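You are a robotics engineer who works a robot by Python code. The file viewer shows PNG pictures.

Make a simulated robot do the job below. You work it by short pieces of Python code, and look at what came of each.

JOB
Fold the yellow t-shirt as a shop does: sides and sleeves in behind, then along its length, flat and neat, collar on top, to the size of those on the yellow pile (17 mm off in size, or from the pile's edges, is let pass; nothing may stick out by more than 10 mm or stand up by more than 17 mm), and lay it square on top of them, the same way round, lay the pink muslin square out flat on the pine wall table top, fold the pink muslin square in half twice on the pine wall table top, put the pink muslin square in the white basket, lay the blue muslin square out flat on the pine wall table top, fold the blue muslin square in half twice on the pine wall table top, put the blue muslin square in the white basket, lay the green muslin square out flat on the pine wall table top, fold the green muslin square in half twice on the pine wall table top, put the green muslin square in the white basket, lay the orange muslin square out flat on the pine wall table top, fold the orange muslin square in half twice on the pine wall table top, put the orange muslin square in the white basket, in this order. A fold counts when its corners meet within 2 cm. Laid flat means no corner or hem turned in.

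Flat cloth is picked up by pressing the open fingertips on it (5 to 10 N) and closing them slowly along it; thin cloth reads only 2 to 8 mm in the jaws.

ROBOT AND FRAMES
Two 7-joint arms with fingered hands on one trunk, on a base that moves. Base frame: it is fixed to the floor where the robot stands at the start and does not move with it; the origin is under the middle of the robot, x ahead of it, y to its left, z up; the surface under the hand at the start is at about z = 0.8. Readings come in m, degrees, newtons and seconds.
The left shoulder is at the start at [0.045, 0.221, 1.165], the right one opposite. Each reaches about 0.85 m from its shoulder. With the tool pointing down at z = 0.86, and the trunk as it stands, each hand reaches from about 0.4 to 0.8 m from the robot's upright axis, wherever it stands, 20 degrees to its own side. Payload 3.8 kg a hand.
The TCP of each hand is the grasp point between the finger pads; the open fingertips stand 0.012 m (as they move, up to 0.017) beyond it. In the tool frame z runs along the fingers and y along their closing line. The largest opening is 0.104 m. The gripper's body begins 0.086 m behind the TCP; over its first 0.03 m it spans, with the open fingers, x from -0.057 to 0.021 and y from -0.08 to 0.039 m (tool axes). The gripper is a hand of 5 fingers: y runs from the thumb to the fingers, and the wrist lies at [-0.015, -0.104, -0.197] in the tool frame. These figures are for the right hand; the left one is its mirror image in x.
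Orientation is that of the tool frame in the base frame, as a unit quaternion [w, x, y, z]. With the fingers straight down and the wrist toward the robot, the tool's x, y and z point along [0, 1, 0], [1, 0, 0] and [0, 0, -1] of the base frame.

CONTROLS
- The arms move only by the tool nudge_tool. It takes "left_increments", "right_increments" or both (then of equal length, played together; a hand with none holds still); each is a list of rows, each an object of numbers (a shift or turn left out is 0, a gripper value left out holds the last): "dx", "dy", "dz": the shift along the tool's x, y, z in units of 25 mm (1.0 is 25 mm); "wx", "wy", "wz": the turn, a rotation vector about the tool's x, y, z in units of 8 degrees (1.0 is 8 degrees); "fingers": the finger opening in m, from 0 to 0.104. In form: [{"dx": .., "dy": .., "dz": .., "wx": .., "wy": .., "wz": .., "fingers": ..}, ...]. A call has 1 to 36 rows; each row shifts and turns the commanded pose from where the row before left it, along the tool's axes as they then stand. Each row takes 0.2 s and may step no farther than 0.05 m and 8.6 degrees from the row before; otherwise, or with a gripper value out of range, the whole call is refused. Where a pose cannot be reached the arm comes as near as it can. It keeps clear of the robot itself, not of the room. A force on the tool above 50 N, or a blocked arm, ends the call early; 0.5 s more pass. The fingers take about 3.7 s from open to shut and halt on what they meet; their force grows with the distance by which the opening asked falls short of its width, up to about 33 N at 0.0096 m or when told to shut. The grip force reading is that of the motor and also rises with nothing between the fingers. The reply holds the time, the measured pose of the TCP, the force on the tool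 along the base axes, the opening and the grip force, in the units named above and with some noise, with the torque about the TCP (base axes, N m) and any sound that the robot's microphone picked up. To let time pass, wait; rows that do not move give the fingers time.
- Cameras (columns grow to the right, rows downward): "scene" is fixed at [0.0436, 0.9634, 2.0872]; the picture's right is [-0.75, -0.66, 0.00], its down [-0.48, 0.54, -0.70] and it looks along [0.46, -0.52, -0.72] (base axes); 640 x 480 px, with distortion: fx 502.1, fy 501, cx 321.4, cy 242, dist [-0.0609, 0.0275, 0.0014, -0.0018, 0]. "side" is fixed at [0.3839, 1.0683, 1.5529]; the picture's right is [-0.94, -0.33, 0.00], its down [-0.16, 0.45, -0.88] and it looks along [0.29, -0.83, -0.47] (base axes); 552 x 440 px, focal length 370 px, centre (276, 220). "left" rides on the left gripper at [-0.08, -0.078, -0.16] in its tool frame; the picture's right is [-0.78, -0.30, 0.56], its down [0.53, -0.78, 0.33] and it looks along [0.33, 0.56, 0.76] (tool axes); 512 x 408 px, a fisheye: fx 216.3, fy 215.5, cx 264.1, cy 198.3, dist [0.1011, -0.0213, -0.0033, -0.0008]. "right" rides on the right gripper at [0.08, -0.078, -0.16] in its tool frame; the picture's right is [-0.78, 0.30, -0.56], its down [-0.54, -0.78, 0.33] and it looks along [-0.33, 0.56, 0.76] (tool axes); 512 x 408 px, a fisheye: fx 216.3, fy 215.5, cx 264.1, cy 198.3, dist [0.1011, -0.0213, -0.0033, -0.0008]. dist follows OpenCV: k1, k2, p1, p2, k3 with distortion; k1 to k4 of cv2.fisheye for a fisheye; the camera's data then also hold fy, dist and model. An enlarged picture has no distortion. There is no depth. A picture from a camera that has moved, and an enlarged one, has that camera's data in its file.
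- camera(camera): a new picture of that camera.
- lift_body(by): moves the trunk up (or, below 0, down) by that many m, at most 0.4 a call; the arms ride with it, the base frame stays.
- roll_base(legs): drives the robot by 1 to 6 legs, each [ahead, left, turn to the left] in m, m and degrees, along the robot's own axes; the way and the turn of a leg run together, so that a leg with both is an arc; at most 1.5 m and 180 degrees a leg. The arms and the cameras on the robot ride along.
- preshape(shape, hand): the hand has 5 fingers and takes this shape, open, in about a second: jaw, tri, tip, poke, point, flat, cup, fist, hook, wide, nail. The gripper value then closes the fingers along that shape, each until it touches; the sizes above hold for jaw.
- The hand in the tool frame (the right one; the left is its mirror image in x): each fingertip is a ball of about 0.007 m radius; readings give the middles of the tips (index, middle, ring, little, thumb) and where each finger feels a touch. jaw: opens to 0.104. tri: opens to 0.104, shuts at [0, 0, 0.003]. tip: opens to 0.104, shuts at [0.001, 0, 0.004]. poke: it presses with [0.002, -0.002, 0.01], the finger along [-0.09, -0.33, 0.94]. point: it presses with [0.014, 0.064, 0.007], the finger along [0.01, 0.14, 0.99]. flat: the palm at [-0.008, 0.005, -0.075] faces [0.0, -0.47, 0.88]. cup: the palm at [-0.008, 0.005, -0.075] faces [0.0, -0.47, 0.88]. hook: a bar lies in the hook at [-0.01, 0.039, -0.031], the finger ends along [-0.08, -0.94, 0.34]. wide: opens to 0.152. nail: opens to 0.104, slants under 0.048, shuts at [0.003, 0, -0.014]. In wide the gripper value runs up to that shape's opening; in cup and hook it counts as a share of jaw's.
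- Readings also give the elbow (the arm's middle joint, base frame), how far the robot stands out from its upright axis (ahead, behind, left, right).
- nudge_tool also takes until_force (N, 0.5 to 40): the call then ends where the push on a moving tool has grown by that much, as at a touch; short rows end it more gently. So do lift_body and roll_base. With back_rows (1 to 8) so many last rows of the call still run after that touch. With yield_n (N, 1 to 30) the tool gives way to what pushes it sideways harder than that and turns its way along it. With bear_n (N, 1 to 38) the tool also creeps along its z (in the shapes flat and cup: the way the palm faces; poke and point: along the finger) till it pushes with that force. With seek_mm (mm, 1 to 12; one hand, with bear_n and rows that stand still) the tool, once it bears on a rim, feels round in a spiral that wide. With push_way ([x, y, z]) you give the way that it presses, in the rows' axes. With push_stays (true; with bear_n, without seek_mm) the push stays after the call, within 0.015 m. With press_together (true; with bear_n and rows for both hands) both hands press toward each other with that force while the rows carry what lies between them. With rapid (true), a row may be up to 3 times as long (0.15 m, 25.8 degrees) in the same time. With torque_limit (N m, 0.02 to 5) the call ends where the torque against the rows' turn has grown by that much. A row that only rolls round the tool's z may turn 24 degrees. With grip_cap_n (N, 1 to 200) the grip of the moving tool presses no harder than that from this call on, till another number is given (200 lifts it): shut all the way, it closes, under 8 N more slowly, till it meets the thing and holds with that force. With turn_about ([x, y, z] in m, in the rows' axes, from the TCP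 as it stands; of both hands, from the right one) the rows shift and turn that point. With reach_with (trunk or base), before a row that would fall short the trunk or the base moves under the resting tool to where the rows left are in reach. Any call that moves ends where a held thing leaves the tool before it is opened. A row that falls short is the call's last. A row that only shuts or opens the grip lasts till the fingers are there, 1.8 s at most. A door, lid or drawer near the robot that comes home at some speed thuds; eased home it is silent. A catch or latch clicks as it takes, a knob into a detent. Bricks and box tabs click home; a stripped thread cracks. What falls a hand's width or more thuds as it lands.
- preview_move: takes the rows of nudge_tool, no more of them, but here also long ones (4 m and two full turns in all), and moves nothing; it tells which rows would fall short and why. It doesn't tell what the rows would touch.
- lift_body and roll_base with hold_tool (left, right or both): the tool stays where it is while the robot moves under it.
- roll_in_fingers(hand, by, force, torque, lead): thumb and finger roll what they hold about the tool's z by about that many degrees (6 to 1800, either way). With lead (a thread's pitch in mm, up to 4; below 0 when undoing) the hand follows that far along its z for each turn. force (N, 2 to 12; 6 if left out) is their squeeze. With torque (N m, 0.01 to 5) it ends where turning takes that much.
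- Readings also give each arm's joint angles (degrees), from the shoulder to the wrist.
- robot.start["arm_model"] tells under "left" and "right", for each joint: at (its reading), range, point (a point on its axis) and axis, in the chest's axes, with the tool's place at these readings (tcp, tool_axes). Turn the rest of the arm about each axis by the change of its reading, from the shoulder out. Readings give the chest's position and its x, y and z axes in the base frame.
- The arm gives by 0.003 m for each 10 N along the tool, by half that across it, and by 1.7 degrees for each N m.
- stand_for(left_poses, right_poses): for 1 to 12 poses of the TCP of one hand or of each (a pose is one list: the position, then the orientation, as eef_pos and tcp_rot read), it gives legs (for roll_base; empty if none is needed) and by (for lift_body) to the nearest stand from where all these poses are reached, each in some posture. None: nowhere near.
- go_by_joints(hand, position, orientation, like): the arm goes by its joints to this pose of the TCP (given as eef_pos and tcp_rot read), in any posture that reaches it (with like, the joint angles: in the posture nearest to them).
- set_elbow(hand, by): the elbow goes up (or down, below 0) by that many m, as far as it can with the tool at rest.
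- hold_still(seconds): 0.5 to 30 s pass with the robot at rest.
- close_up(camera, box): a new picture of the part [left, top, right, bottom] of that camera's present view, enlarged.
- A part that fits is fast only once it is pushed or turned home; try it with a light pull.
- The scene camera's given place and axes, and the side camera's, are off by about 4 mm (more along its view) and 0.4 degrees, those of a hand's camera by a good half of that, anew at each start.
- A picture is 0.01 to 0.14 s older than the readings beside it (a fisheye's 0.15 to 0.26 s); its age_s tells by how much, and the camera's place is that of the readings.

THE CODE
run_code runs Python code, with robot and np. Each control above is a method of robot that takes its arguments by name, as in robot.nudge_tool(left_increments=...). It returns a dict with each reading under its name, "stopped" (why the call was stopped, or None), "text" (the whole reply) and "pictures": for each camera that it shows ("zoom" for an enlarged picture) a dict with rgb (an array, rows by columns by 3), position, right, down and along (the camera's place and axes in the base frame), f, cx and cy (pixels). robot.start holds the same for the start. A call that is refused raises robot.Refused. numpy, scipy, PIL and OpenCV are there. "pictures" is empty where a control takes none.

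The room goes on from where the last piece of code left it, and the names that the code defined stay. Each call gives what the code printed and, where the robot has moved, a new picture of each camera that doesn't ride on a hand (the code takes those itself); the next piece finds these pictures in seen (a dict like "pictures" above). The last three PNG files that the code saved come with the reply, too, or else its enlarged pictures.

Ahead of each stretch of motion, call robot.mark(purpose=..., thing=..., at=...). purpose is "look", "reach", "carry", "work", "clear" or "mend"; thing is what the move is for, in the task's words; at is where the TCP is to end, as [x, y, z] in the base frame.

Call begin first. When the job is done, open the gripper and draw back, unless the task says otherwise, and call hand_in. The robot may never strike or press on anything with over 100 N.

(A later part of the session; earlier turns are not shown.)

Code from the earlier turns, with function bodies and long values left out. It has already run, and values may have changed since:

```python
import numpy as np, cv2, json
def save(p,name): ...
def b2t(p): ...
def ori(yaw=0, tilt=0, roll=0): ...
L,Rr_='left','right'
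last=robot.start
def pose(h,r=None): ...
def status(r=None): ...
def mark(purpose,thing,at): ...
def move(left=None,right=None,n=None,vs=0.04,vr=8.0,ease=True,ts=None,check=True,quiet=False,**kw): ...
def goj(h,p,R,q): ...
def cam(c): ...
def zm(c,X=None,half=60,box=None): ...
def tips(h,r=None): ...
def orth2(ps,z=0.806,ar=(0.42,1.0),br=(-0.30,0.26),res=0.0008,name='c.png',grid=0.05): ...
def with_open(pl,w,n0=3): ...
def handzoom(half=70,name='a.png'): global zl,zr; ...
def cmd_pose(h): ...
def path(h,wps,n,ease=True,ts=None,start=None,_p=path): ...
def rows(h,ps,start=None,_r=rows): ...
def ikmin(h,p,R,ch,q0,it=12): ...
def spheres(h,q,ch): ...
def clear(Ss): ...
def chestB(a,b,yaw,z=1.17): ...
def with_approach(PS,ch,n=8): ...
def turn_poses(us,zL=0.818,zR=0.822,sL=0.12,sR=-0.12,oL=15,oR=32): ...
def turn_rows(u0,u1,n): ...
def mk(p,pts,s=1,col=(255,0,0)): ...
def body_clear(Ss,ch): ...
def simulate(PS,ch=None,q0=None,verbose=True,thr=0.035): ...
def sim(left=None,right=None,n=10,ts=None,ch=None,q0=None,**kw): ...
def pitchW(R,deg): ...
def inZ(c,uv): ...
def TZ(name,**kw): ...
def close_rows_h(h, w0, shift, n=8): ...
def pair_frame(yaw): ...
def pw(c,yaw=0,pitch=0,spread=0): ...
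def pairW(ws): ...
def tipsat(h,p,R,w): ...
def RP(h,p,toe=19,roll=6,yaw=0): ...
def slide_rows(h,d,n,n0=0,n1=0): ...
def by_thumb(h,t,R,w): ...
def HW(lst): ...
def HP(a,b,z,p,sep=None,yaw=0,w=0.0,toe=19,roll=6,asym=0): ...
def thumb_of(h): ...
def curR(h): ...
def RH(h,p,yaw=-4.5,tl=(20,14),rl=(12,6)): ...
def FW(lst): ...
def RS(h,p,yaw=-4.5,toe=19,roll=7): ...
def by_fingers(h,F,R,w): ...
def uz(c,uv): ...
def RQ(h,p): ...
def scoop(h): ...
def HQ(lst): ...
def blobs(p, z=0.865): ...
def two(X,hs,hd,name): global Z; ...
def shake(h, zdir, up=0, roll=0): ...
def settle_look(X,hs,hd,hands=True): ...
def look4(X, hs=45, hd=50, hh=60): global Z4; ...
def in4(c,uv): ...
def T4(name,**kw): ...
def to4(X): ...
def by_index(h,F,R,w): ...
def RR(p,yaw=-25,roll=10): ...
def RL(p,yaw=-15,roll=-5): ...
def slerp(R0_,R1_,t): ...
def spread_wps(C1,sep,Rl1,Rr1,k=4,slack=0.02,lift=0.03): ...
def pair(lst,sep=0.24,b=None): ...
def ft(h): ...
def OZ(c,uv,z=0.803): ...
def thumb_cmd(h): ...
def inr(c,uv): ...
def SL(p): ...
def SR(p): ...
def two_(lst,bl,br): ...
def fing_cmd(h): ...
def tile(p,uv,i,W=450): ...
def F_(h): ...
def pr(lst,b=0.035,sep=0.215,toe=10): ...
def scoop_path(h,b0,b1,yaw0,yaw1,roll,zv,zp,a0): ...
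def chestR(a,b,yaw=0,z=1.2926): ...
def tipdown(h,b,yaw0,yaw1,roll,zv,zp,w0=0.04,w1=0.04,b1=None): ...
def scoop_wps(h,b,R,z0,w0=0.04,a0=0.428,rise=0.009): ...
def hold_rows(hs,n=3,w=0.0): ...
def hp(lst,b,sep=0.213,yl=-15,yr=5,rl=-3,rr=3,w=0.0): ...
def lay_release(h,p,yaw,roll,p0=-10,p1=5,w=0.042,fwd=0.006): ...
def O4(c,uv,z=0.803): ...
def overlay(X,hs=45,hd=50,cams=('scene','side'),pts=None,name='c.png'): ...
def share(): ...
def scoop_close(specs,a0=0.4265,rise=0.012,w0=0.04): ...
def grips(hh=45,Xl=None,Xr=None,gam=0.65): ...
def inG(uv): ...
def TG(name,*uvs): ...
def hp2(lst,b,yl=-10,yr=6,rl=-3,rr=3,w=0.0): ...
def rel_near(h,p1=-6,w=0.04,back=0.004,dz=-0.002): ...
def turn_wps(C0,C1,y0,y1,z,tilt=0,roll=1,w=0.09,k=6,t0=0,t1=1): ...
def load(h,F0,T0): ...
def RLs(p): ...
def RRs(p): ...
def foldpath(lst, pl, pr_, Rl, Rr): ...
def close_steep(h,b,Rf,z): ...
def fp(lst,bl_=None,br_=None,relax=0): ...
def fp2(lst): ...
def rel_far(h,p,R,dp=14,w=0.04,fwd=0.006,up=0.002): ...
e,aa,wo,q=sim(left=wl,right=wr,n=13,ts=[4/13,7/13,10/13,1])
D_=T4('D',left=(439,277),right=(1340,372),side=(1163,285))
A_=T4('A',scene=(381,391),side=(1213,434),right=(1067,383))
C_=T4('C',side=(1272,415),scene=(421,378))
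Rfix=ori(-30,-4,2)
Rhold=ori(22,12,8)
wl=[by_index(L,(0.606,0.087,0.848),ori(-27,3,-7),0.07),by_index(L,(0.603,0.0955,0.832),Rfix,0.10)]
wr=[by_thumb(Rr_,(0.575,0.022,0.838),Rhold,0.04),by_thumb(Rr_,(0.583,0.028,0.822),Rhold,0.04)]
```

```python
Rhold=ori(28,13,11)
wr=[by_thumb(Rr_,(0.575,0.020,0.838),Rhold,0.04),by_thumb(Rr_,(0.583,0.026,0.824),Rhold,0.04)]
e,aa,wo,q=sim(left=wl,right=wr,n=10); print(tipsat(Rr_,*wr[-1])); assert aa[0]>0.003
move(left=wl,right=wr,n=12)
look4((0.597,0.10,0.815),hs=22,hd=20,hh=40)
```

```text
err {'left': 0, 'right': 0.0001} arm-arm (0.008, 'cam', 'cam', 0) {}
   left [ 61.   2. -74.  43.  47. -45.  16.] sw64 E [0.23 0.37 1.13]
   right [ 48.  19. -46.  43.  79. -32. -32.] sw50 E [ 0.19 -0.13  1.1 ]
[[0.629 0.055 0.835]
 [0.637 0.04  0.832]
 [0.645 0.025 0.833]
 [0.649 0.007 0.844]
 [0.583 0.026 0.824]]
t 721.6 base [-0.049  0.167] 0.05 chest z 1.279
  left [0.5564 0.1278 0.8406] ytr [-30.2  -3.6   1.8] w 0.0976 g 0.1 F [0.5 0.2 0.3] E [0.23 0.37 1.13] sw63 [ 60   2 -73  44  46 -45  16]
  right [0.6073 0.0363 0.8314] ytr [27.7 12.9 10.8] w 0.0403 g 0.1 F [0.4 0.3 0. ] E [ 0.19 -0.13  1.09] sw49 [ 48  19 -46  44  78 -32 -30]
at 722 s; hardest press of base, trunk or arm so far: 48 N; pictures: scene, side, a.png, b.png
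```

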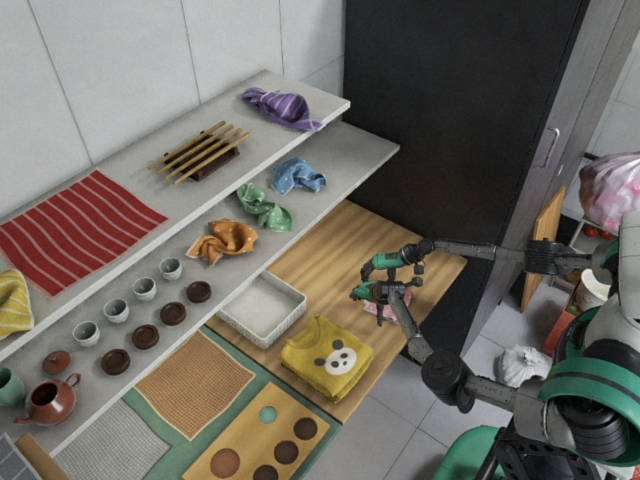

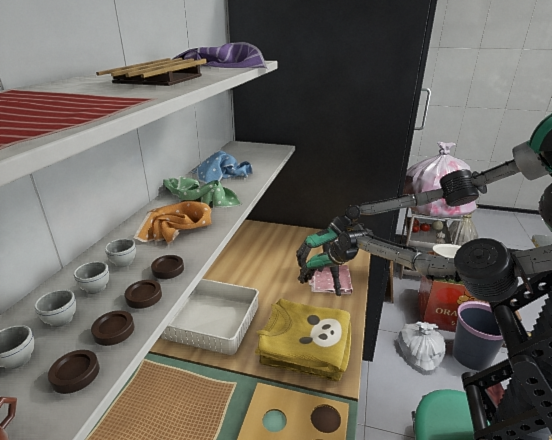

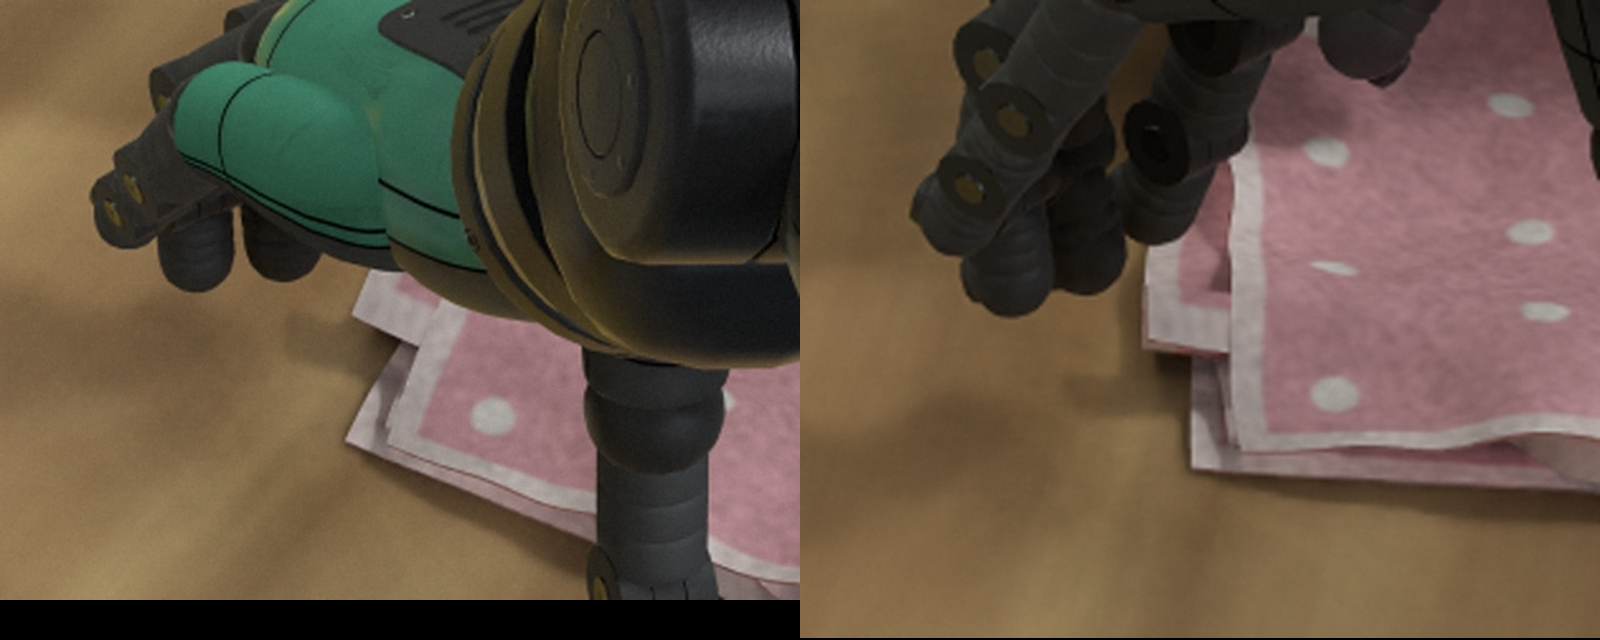

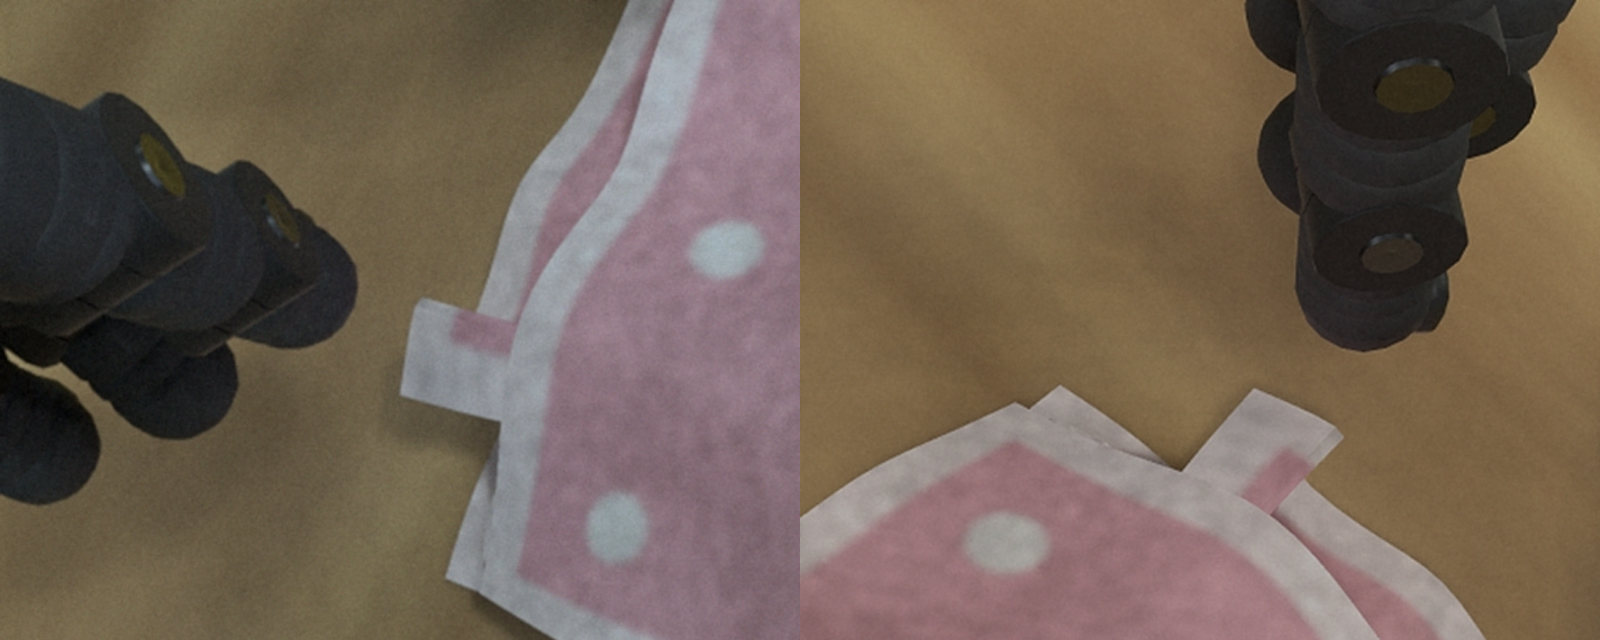

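```python
D_=T4('D',scene=(351,316),side=(1148,338),left=(400,394),right=(1255,388)); A_=T4('A',scene=(345,440),side=(1191,467),left=(446,578),right=(1061,385)); C_=T4('C',scene=(393,447),side=(1240,451),left=(483,594),right=(1016,402))
T4('D fixed',scene=(351,316),side=(1148,338)); T4('tab right',left=(421,297),right=(1344,436))
I_=T4('index',side=(1161,205),left=(292,285),right=(1364,288)); print(tipsat(L,*pose(L),0.0976)[0])
print(np.linalg.norm(D_-A_),np.linalg.norm(D_-C_),np.linalg.norm(A_-C_))
```

```text
D [0.6053 0.101  0.8095] [array([5.9, 0. ]), array([1.5, 4.9]), array([-12.7,   0.1]), array([2.4, 6.4])]
A [0.595  0.117  0.7984] [array([6. , 1.3]), array([1.6, 4.3]), array([-12.4,  -1.6]), array([1.7, 5.5])]
C [0.587  0.1156 0.8021] [array([ 2.6, -0.7]), array([4.1, 4.5]), array([-12.8,  -1.7]), array([0.6, 7.1])]
D fixed [0.605  0.1043 0.8133] [array([-0.1, -0.4]), array([1. , 0.6])]
tab right [0.6027 0.0891 0.8173] [array([-7.3, -3.1]), array([-5.7,  6.4])]
index [0.6055 0.0953 0.8333] [array([ 1. , -0.7]), array([-7.5,  1.5]), array([-1.3,  7.7])]
[0.601 0.095 0.833]
0.022054830271609965 0.024569506225173843 0.008937070458391524
at 722 s; hardest press of base, trunk or arm so far: 48 N; pictures: none, as the robot has not moved
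```

```python
move(left=[by_index(L,(0.5995,0.0955,0.8062),Rfix,0.10)],right=[by_thumb(Rr_,(0.583,0.026,0.8095),Rhold,0.04)],n=6)
look4((0.597,0.10,0.81),hs=22,hd=20,hh=40)
```

```text
t 723.2 base [-0.049  0.167] 0.05 chest z 1.279
  left [0.5534 0.1292 0.8144] ytr [-29.7  -4.2   2. ] w 0.0998 g 0.1 F [0.4 0.1 0.8] E [0.22 0.35 1.13] sw62 [ 59  -1 -73  38  46 -42  14]
  right [0.6075 0.037  0.8191] ytr [28.2 13.3 10.8] w 0.0403 g 0.0 F [0. 0. 2.] E [ 0.19 -0.12  1.1 ] sw47 [ 48  16 -44  39  81 -32 -38]
at 723 s; hardest press of base, trunk or arm so far: 48 N; pictures: scene, side, a.png, b.png
```

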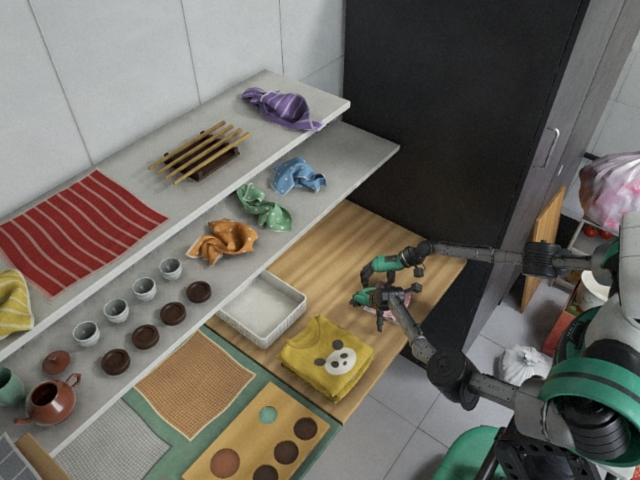

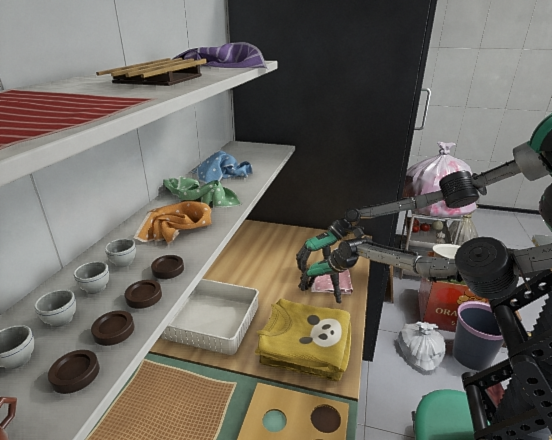

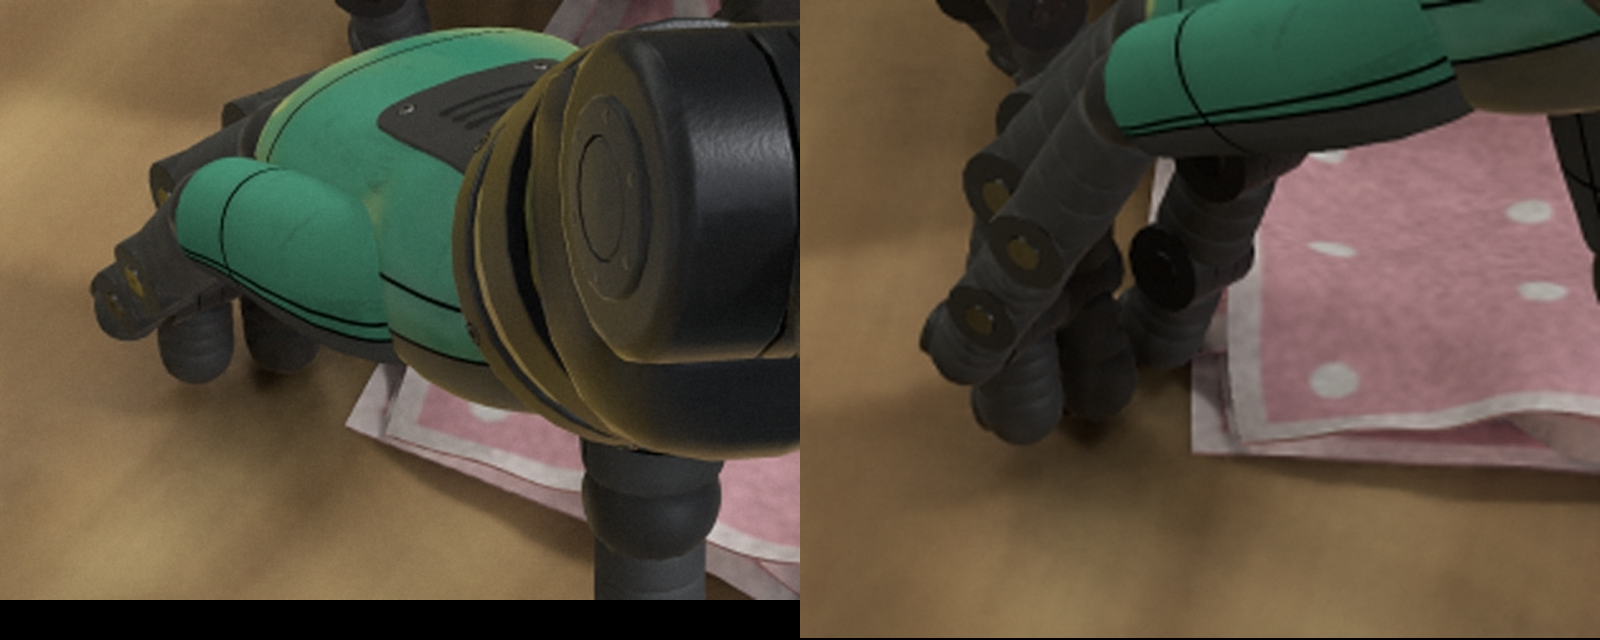

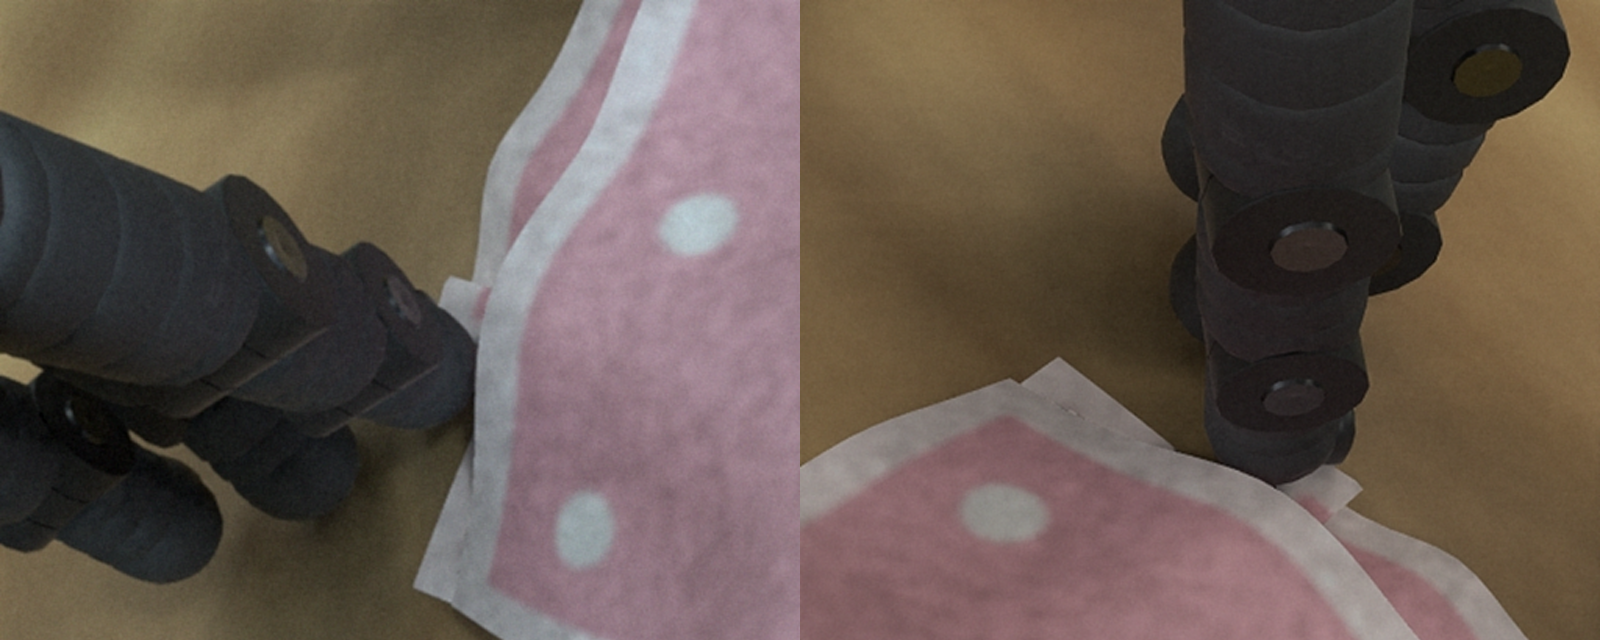

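```python
move(left=[by_index(L,(0.5995,0.0955,0.8047),Rfix,0.10),by_index(L,(0.5985,0.112,0.8047),Rfix,0.10)],n=7,ts=[0.2,1])
move(left=[by_index(L,(0.602,0.112,0.828),Rfix,0.10)],n=4,quiet=True)
look4((0.597,0.108,0.81),hs=22,hd=20,hh=40)
```

```text
t 725.1 base [-0.049  0.167] 0.05 chest z 1.279
  left [0.5525 0.144  0.8139] ytr [-30.3  -3.8   2. ] w 0.1011 g 0.1 F [ 0.5 -0.8  2.6] E [0.22 0.37 1.12] sw62 [ 58   3 -73  42  46 -42  13]
  right [0.6071 0.0372 0.819 ] ytr [28.2 13.3 10.8] w 0.0406 g 0.1 F [0.1 0.1 3.3] E [ 0.19 -0.12  1.1 ] sw47 [ 48  16 -44  39  81 -32 -38]
at 726 s; hardest press of base, trunk or arm so far: 48 N; pictures: scene, side, a.png, b.png
```

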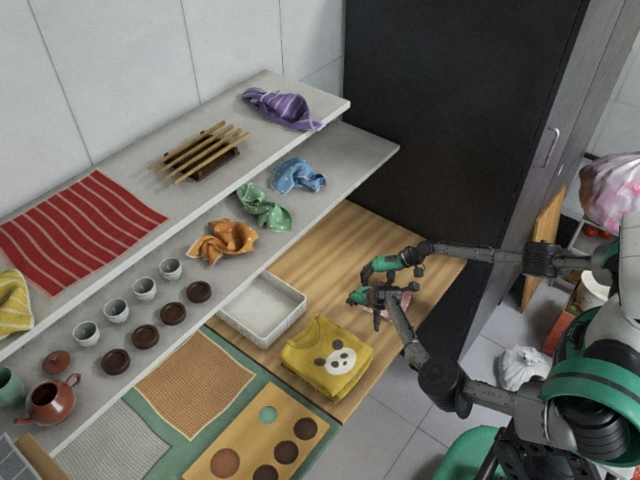

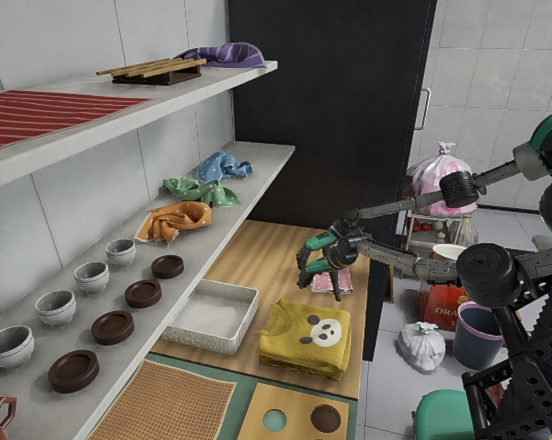

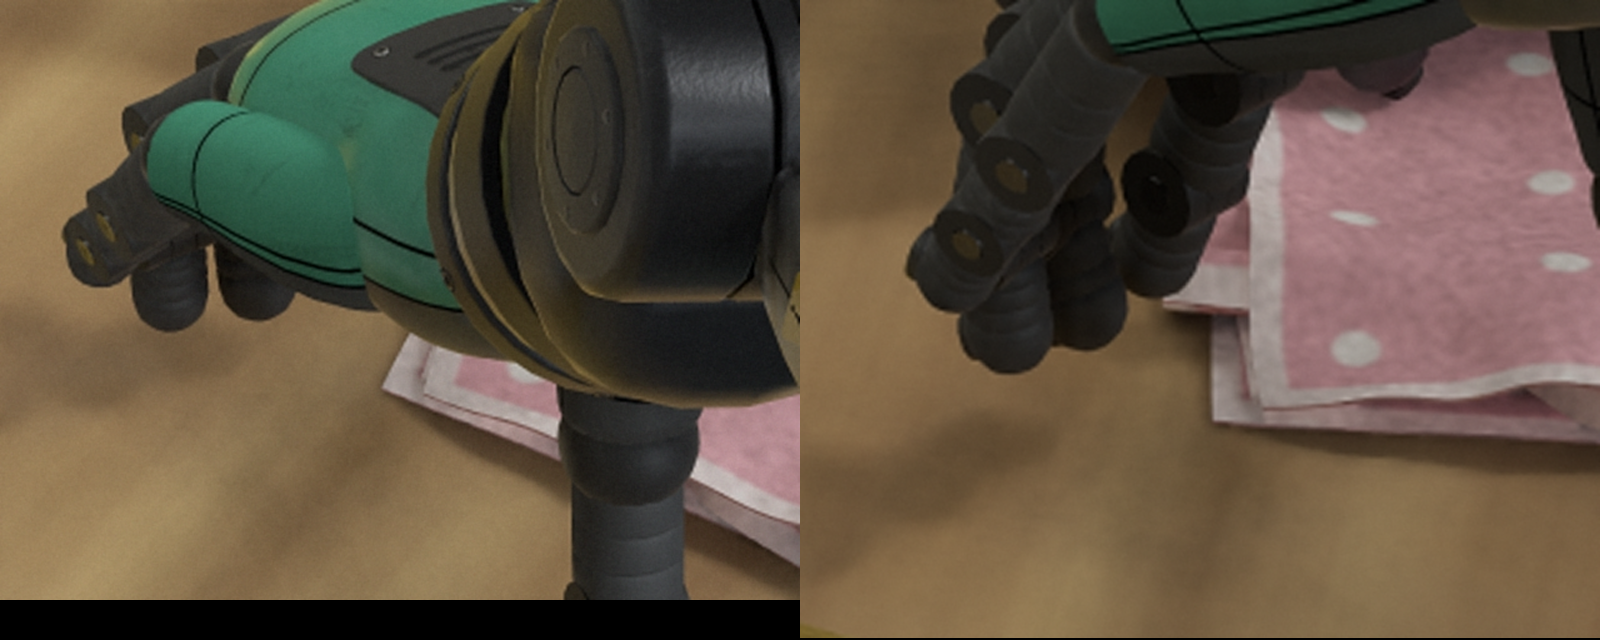

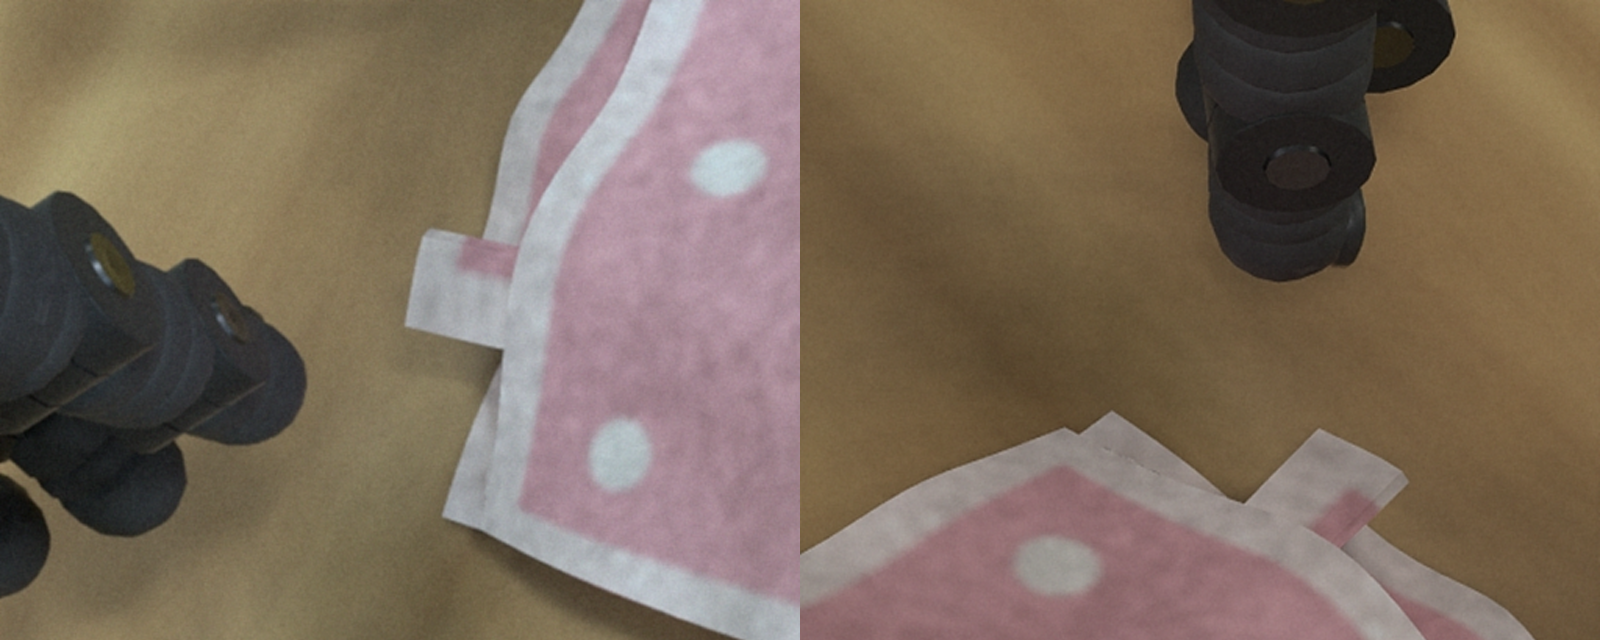

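```python
import inspect
status()
look4((0.59,0.10,0.805),hs=30,hd=35,hh=55)
save(np.hstack([cv2.resize(cam('scene')['rgb'],(800,600)),cv2.resize(cam('side')['rgb'],(753,600))]),'c.png')
```

```text
t 726.4 base [-0.049  0.167] 0.05 chest z 1.279
  left [0.5555 0.1469 0.8357] ytr [-29.6  -4.1   2.2] w 0.0987 g 0.1 F [0.7 0.2 0.3] E [0.22 0.39 1.13] sw65 [ 60   5 -74  47  47 -45  16]
  right [0.6074 0.0371 0.8192] ytr [28.3 13.2 10.7] w 0.0403 g 0.0 F [0.1 0.2 2.8] E [ 0.19 -0.12  1.09] sw47 [ 48  16 -44  39  81 -32 -37]
at 726 s; hardest press of base, trunk or arm so far: 48 N; pictures: a.png, b.png, c.png
```

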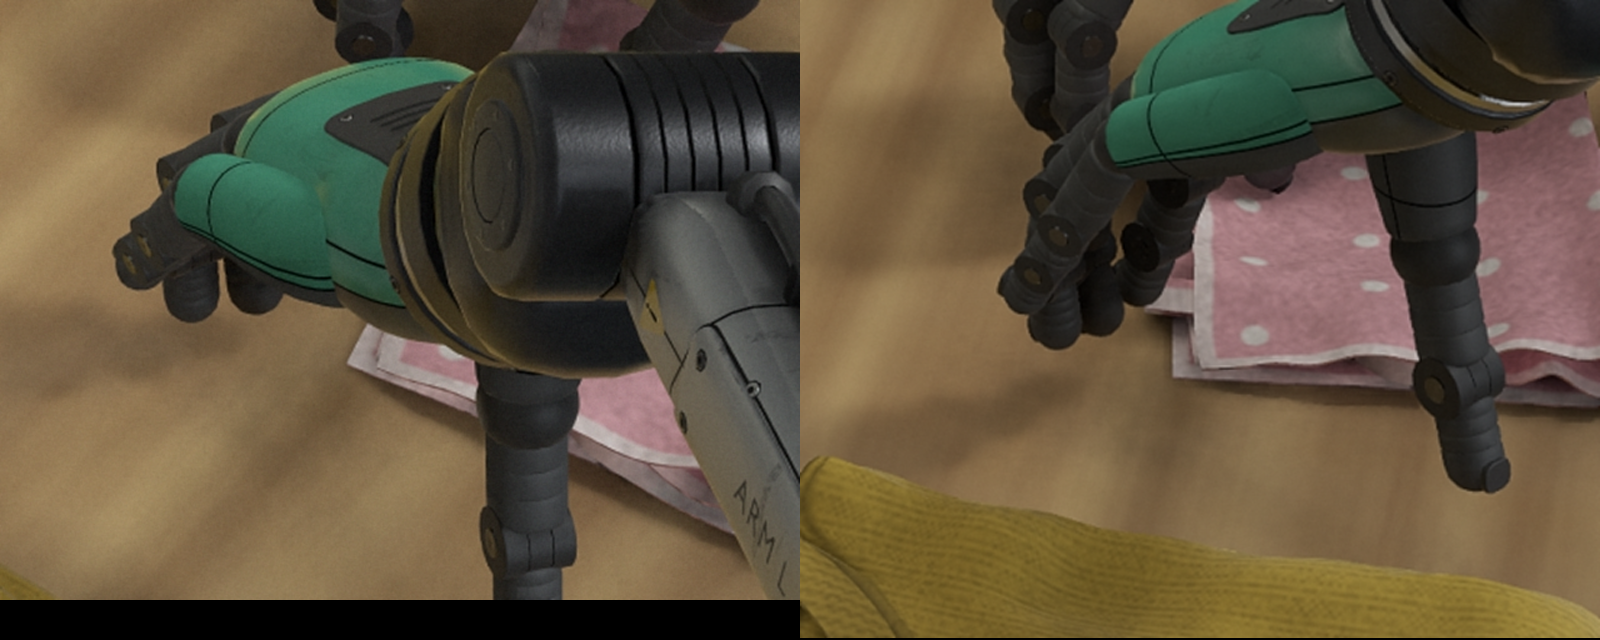

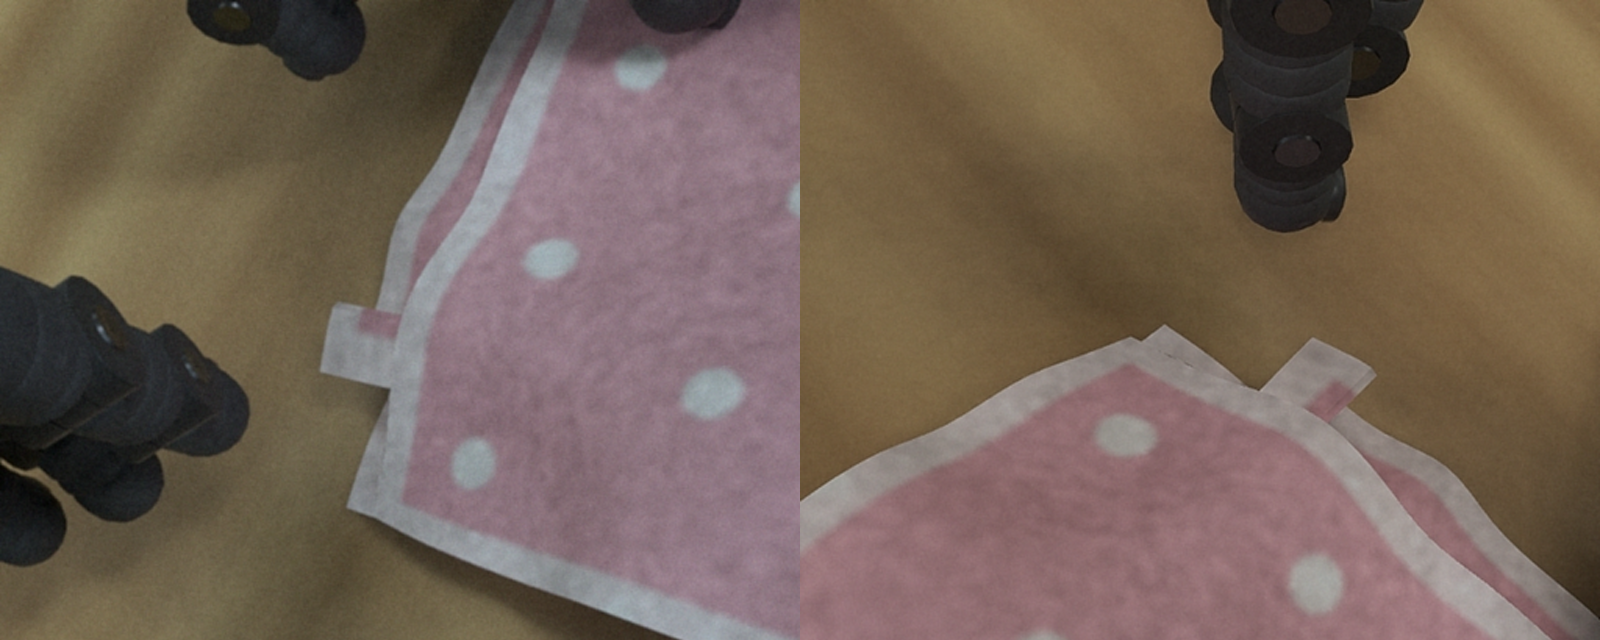

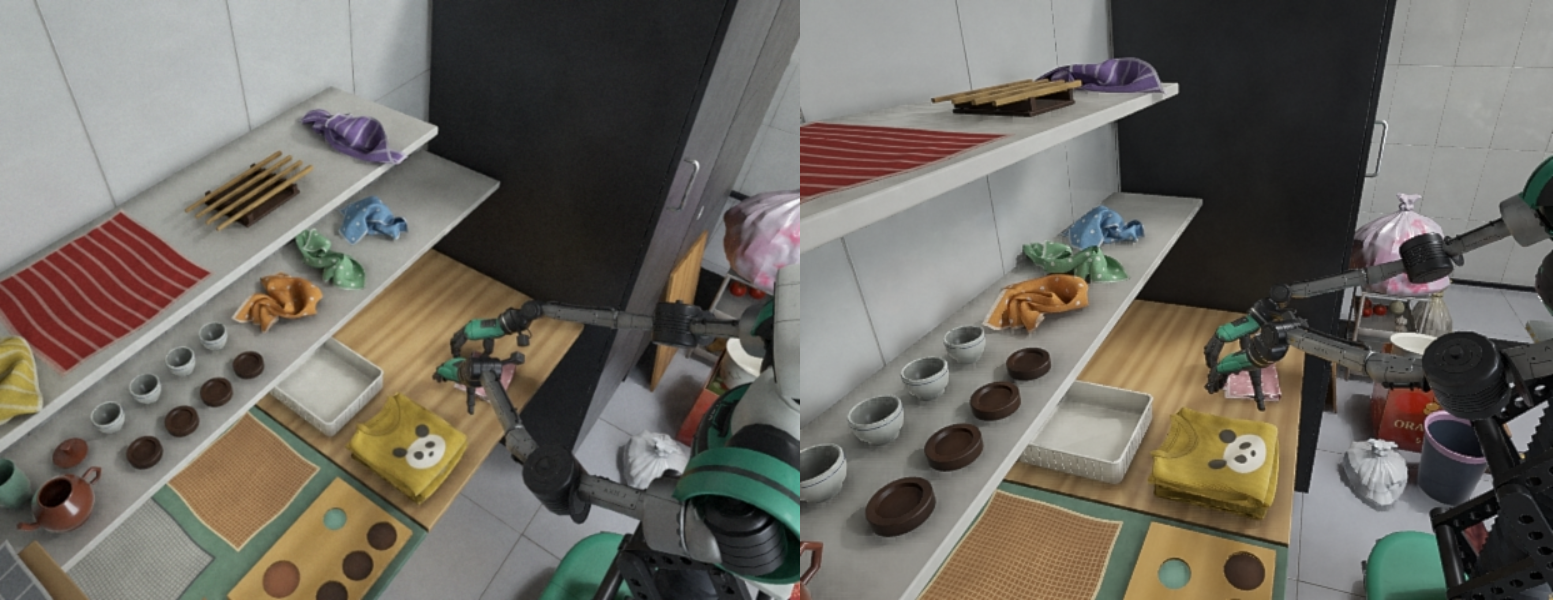

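```python
A=T4('A',left=(347,507),right=(1165,324),side=(1173,378))
C=T4('C',left=(388,518),right=(1131,338),side=(1197,367))
D=T4('D',left=(322,371),right=(1313,338),side=(1145,311))
D2=T4('D2',left=(333,302),right=(1376,376))
D3=T4('Dbase',left=(390,388),right=(1262,390))
print(np.linalg.norm(D-A),np.linalg.norm(D-C),np.linalg.norm(A-C))
print(tipsat(L) if callable(tipsat) else '')
```

```text
A [0.5939 0.1178 0.7991] [array([-5.4,  0.9]), array([2.5, 3.7]), array([2.5, 1. ])]
C [0.5863 0.1159 0.8018] [array([-11.9,  -2. ]), array([4.2, 5.9]), array([5.9, 3.5])]
D [0.6054 0.1011 0.8074] [array([-5.9,  1.9]), array([2.2, 4.8]), array([2.1, 0.4])]
D2 [0.6045 0.09   0.8134] [array([-1.1, -0.5]), array([-0.9,  0.8])]
Dbase [0.5901 0.0974 0.81  ] [array([-3.6, -1.8]), array([-3.2,  3. ])]
0.021874727967873132 0.024782639462344793 0.008302302240400279
Traceback (most recent call last):
  File "code296", line 7, in <module>
    print(tipsat(L) if callable(tipsat) else '')
          ~~~~~~^^^
TypeError: tipsat() missing 3 required positional arguments: 'p', 'R', and 'w'
at 726 s; hardest press of base, trunk or arm so far: 48 N; pictures: none, as the robot has not moved
```

```python
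import time; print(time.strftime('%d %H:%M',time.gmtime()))
look4((0.52,0.09,0.805),hs=35,hd=32,hh=110)
o=[orth2([zm(c,(0.54,0.05,0.805),hh)],0.808,(0.44,0.64),(-0.05,0.15),0.0003,grid=0.02) for c,hh in(('left',130),('right',150))]
save(np.hstack(o),'c.png')
```

```text
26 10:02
Traceback (most recent call last):
  File "code297", line 4, in <module>
    save(np.hstack(o),'c.png')
    ~~~~^^^^^^^^^^^^^^^^^^^^^^
  File "code1", line 9, in save
    Image.fromarray(p['rgb'] if isinstance(p,dict) else p).save(name)
    ~~~~~~~~~~~~~~~^^^^^^^^^^^^^^^^^^^^^^^^^^^^^^^^^^^^^^^
TypeError: Cannot handle this data type: (1, 1), |O
at 726 s; hardest press of base, trunk or arm so far: 48 N; pictures: a.png, b.png, c.png
```

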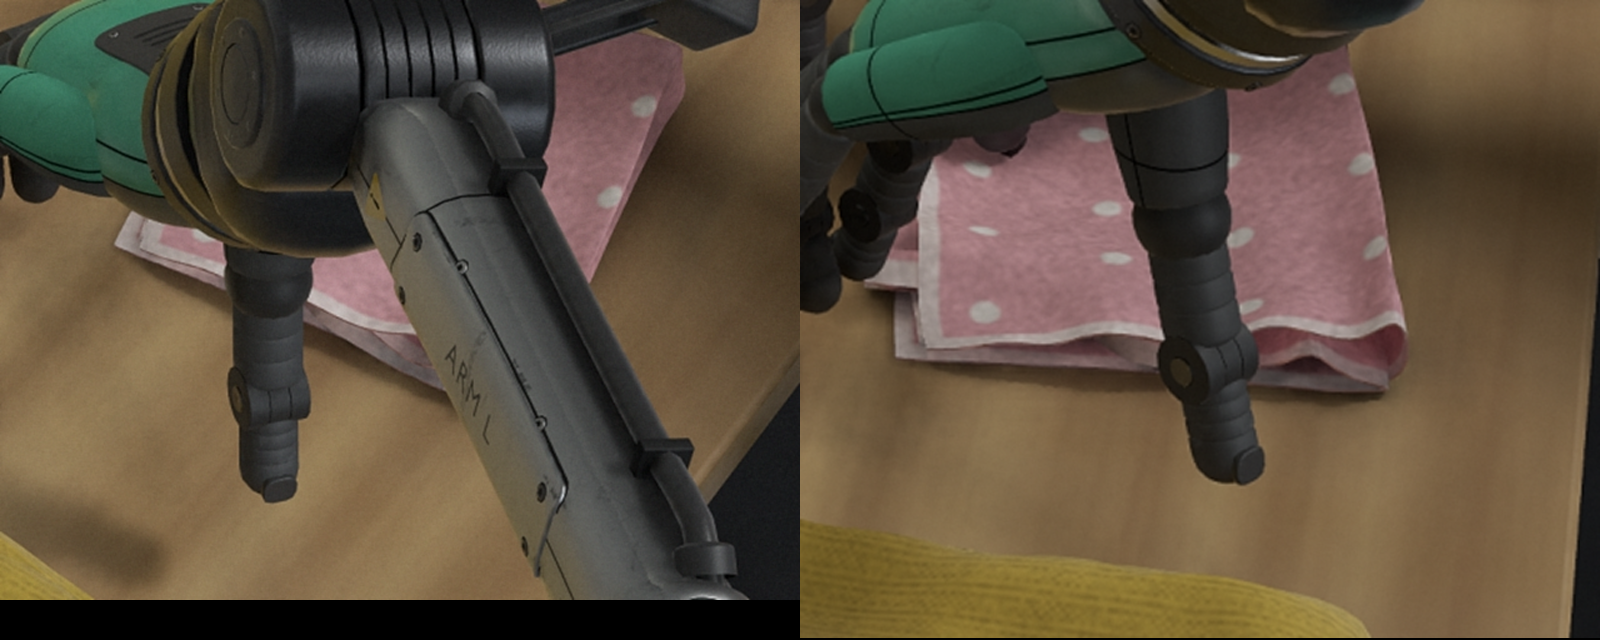

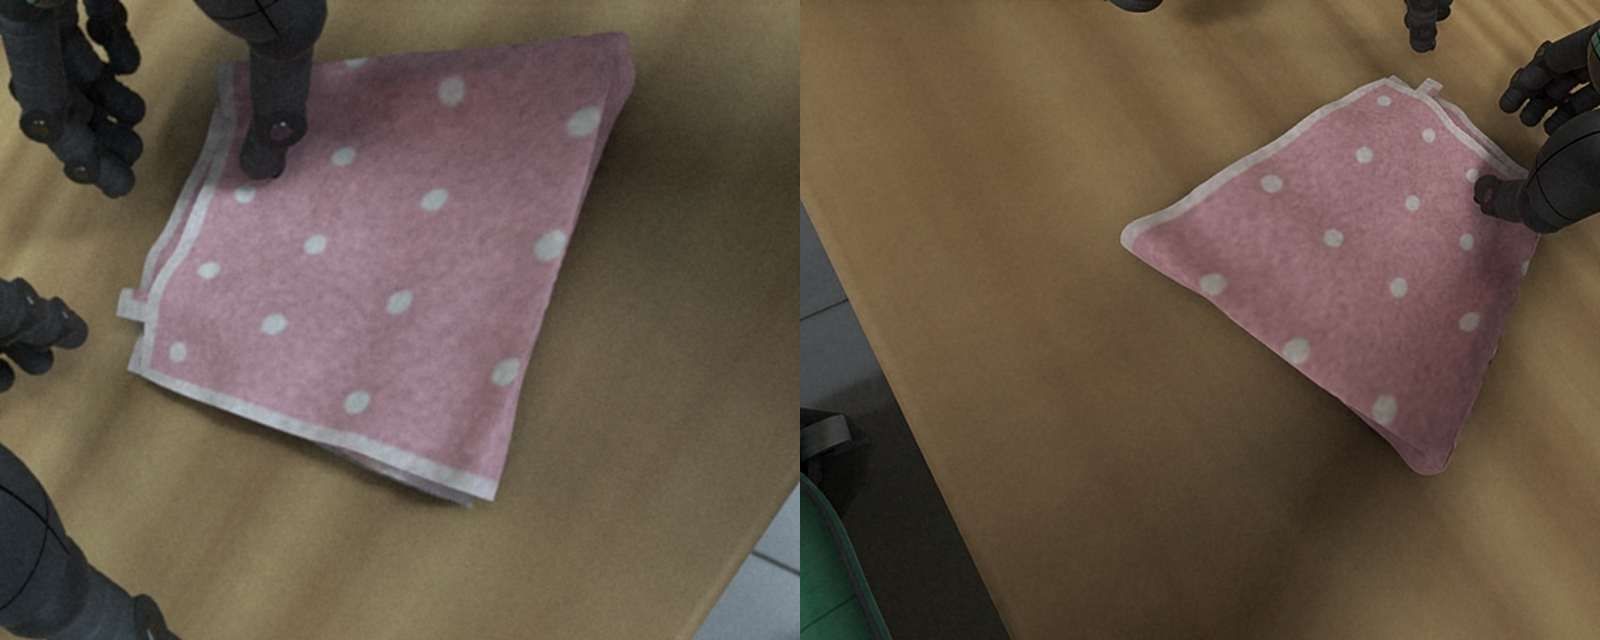

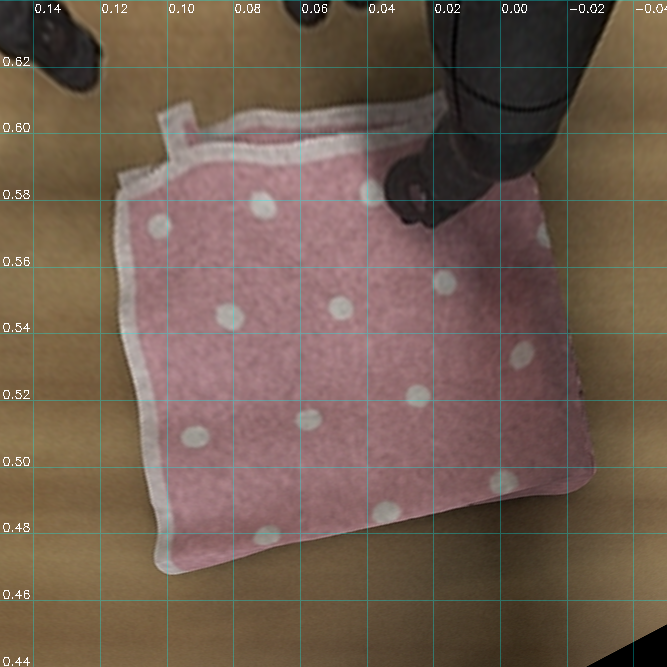

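```python
mark('mend','pink muslin square',by_index(L,(0.5975,0.092,0.8045),Rfix,0.10)[0])
F0=b2t(last['left_force']); 
r=move(left=[by_index(L,(0.6005,0.094,0.822),Rfix,0.10),by_index(L,(0.5985,0.092,0.811),Rfix,0.10),by_index(L,(0.5975,0.092,0.8048),Rfix,0.10)],n=6)
print(b2t(last['left_force'])-F0)
look4((0.597,0.10,0.805),hs=30,hd=30,hh=45)
```

```text
t 727.9 base [-0.049  0.167] 0.05 chest z 1.279
  left [0.5515 0.1248 0.814 ] ytr [-30.2  -3.8   2.1] w 0.098 g 0.1 F [-0.   0.7  4.3] E [0.22 0.35 1.13] sw63 [ 59  -1 -74  38  47 -42  14]
  right [0.6071 0.0372 0.8194] ytr [28.3 13.2 10.7] w 0.0395 g 0.1 F [ 0.5 -0.1  2.8] E [ 0.19 -0.12  1.09] sw47 [ 48  16 -44  39  81 -32 -37]
[-0.7674  0.4595  4.    ]
at 728 s; hardest press of base, trunk or arm so far: 48 N; pictures: scene, side, a.png, b.png
```

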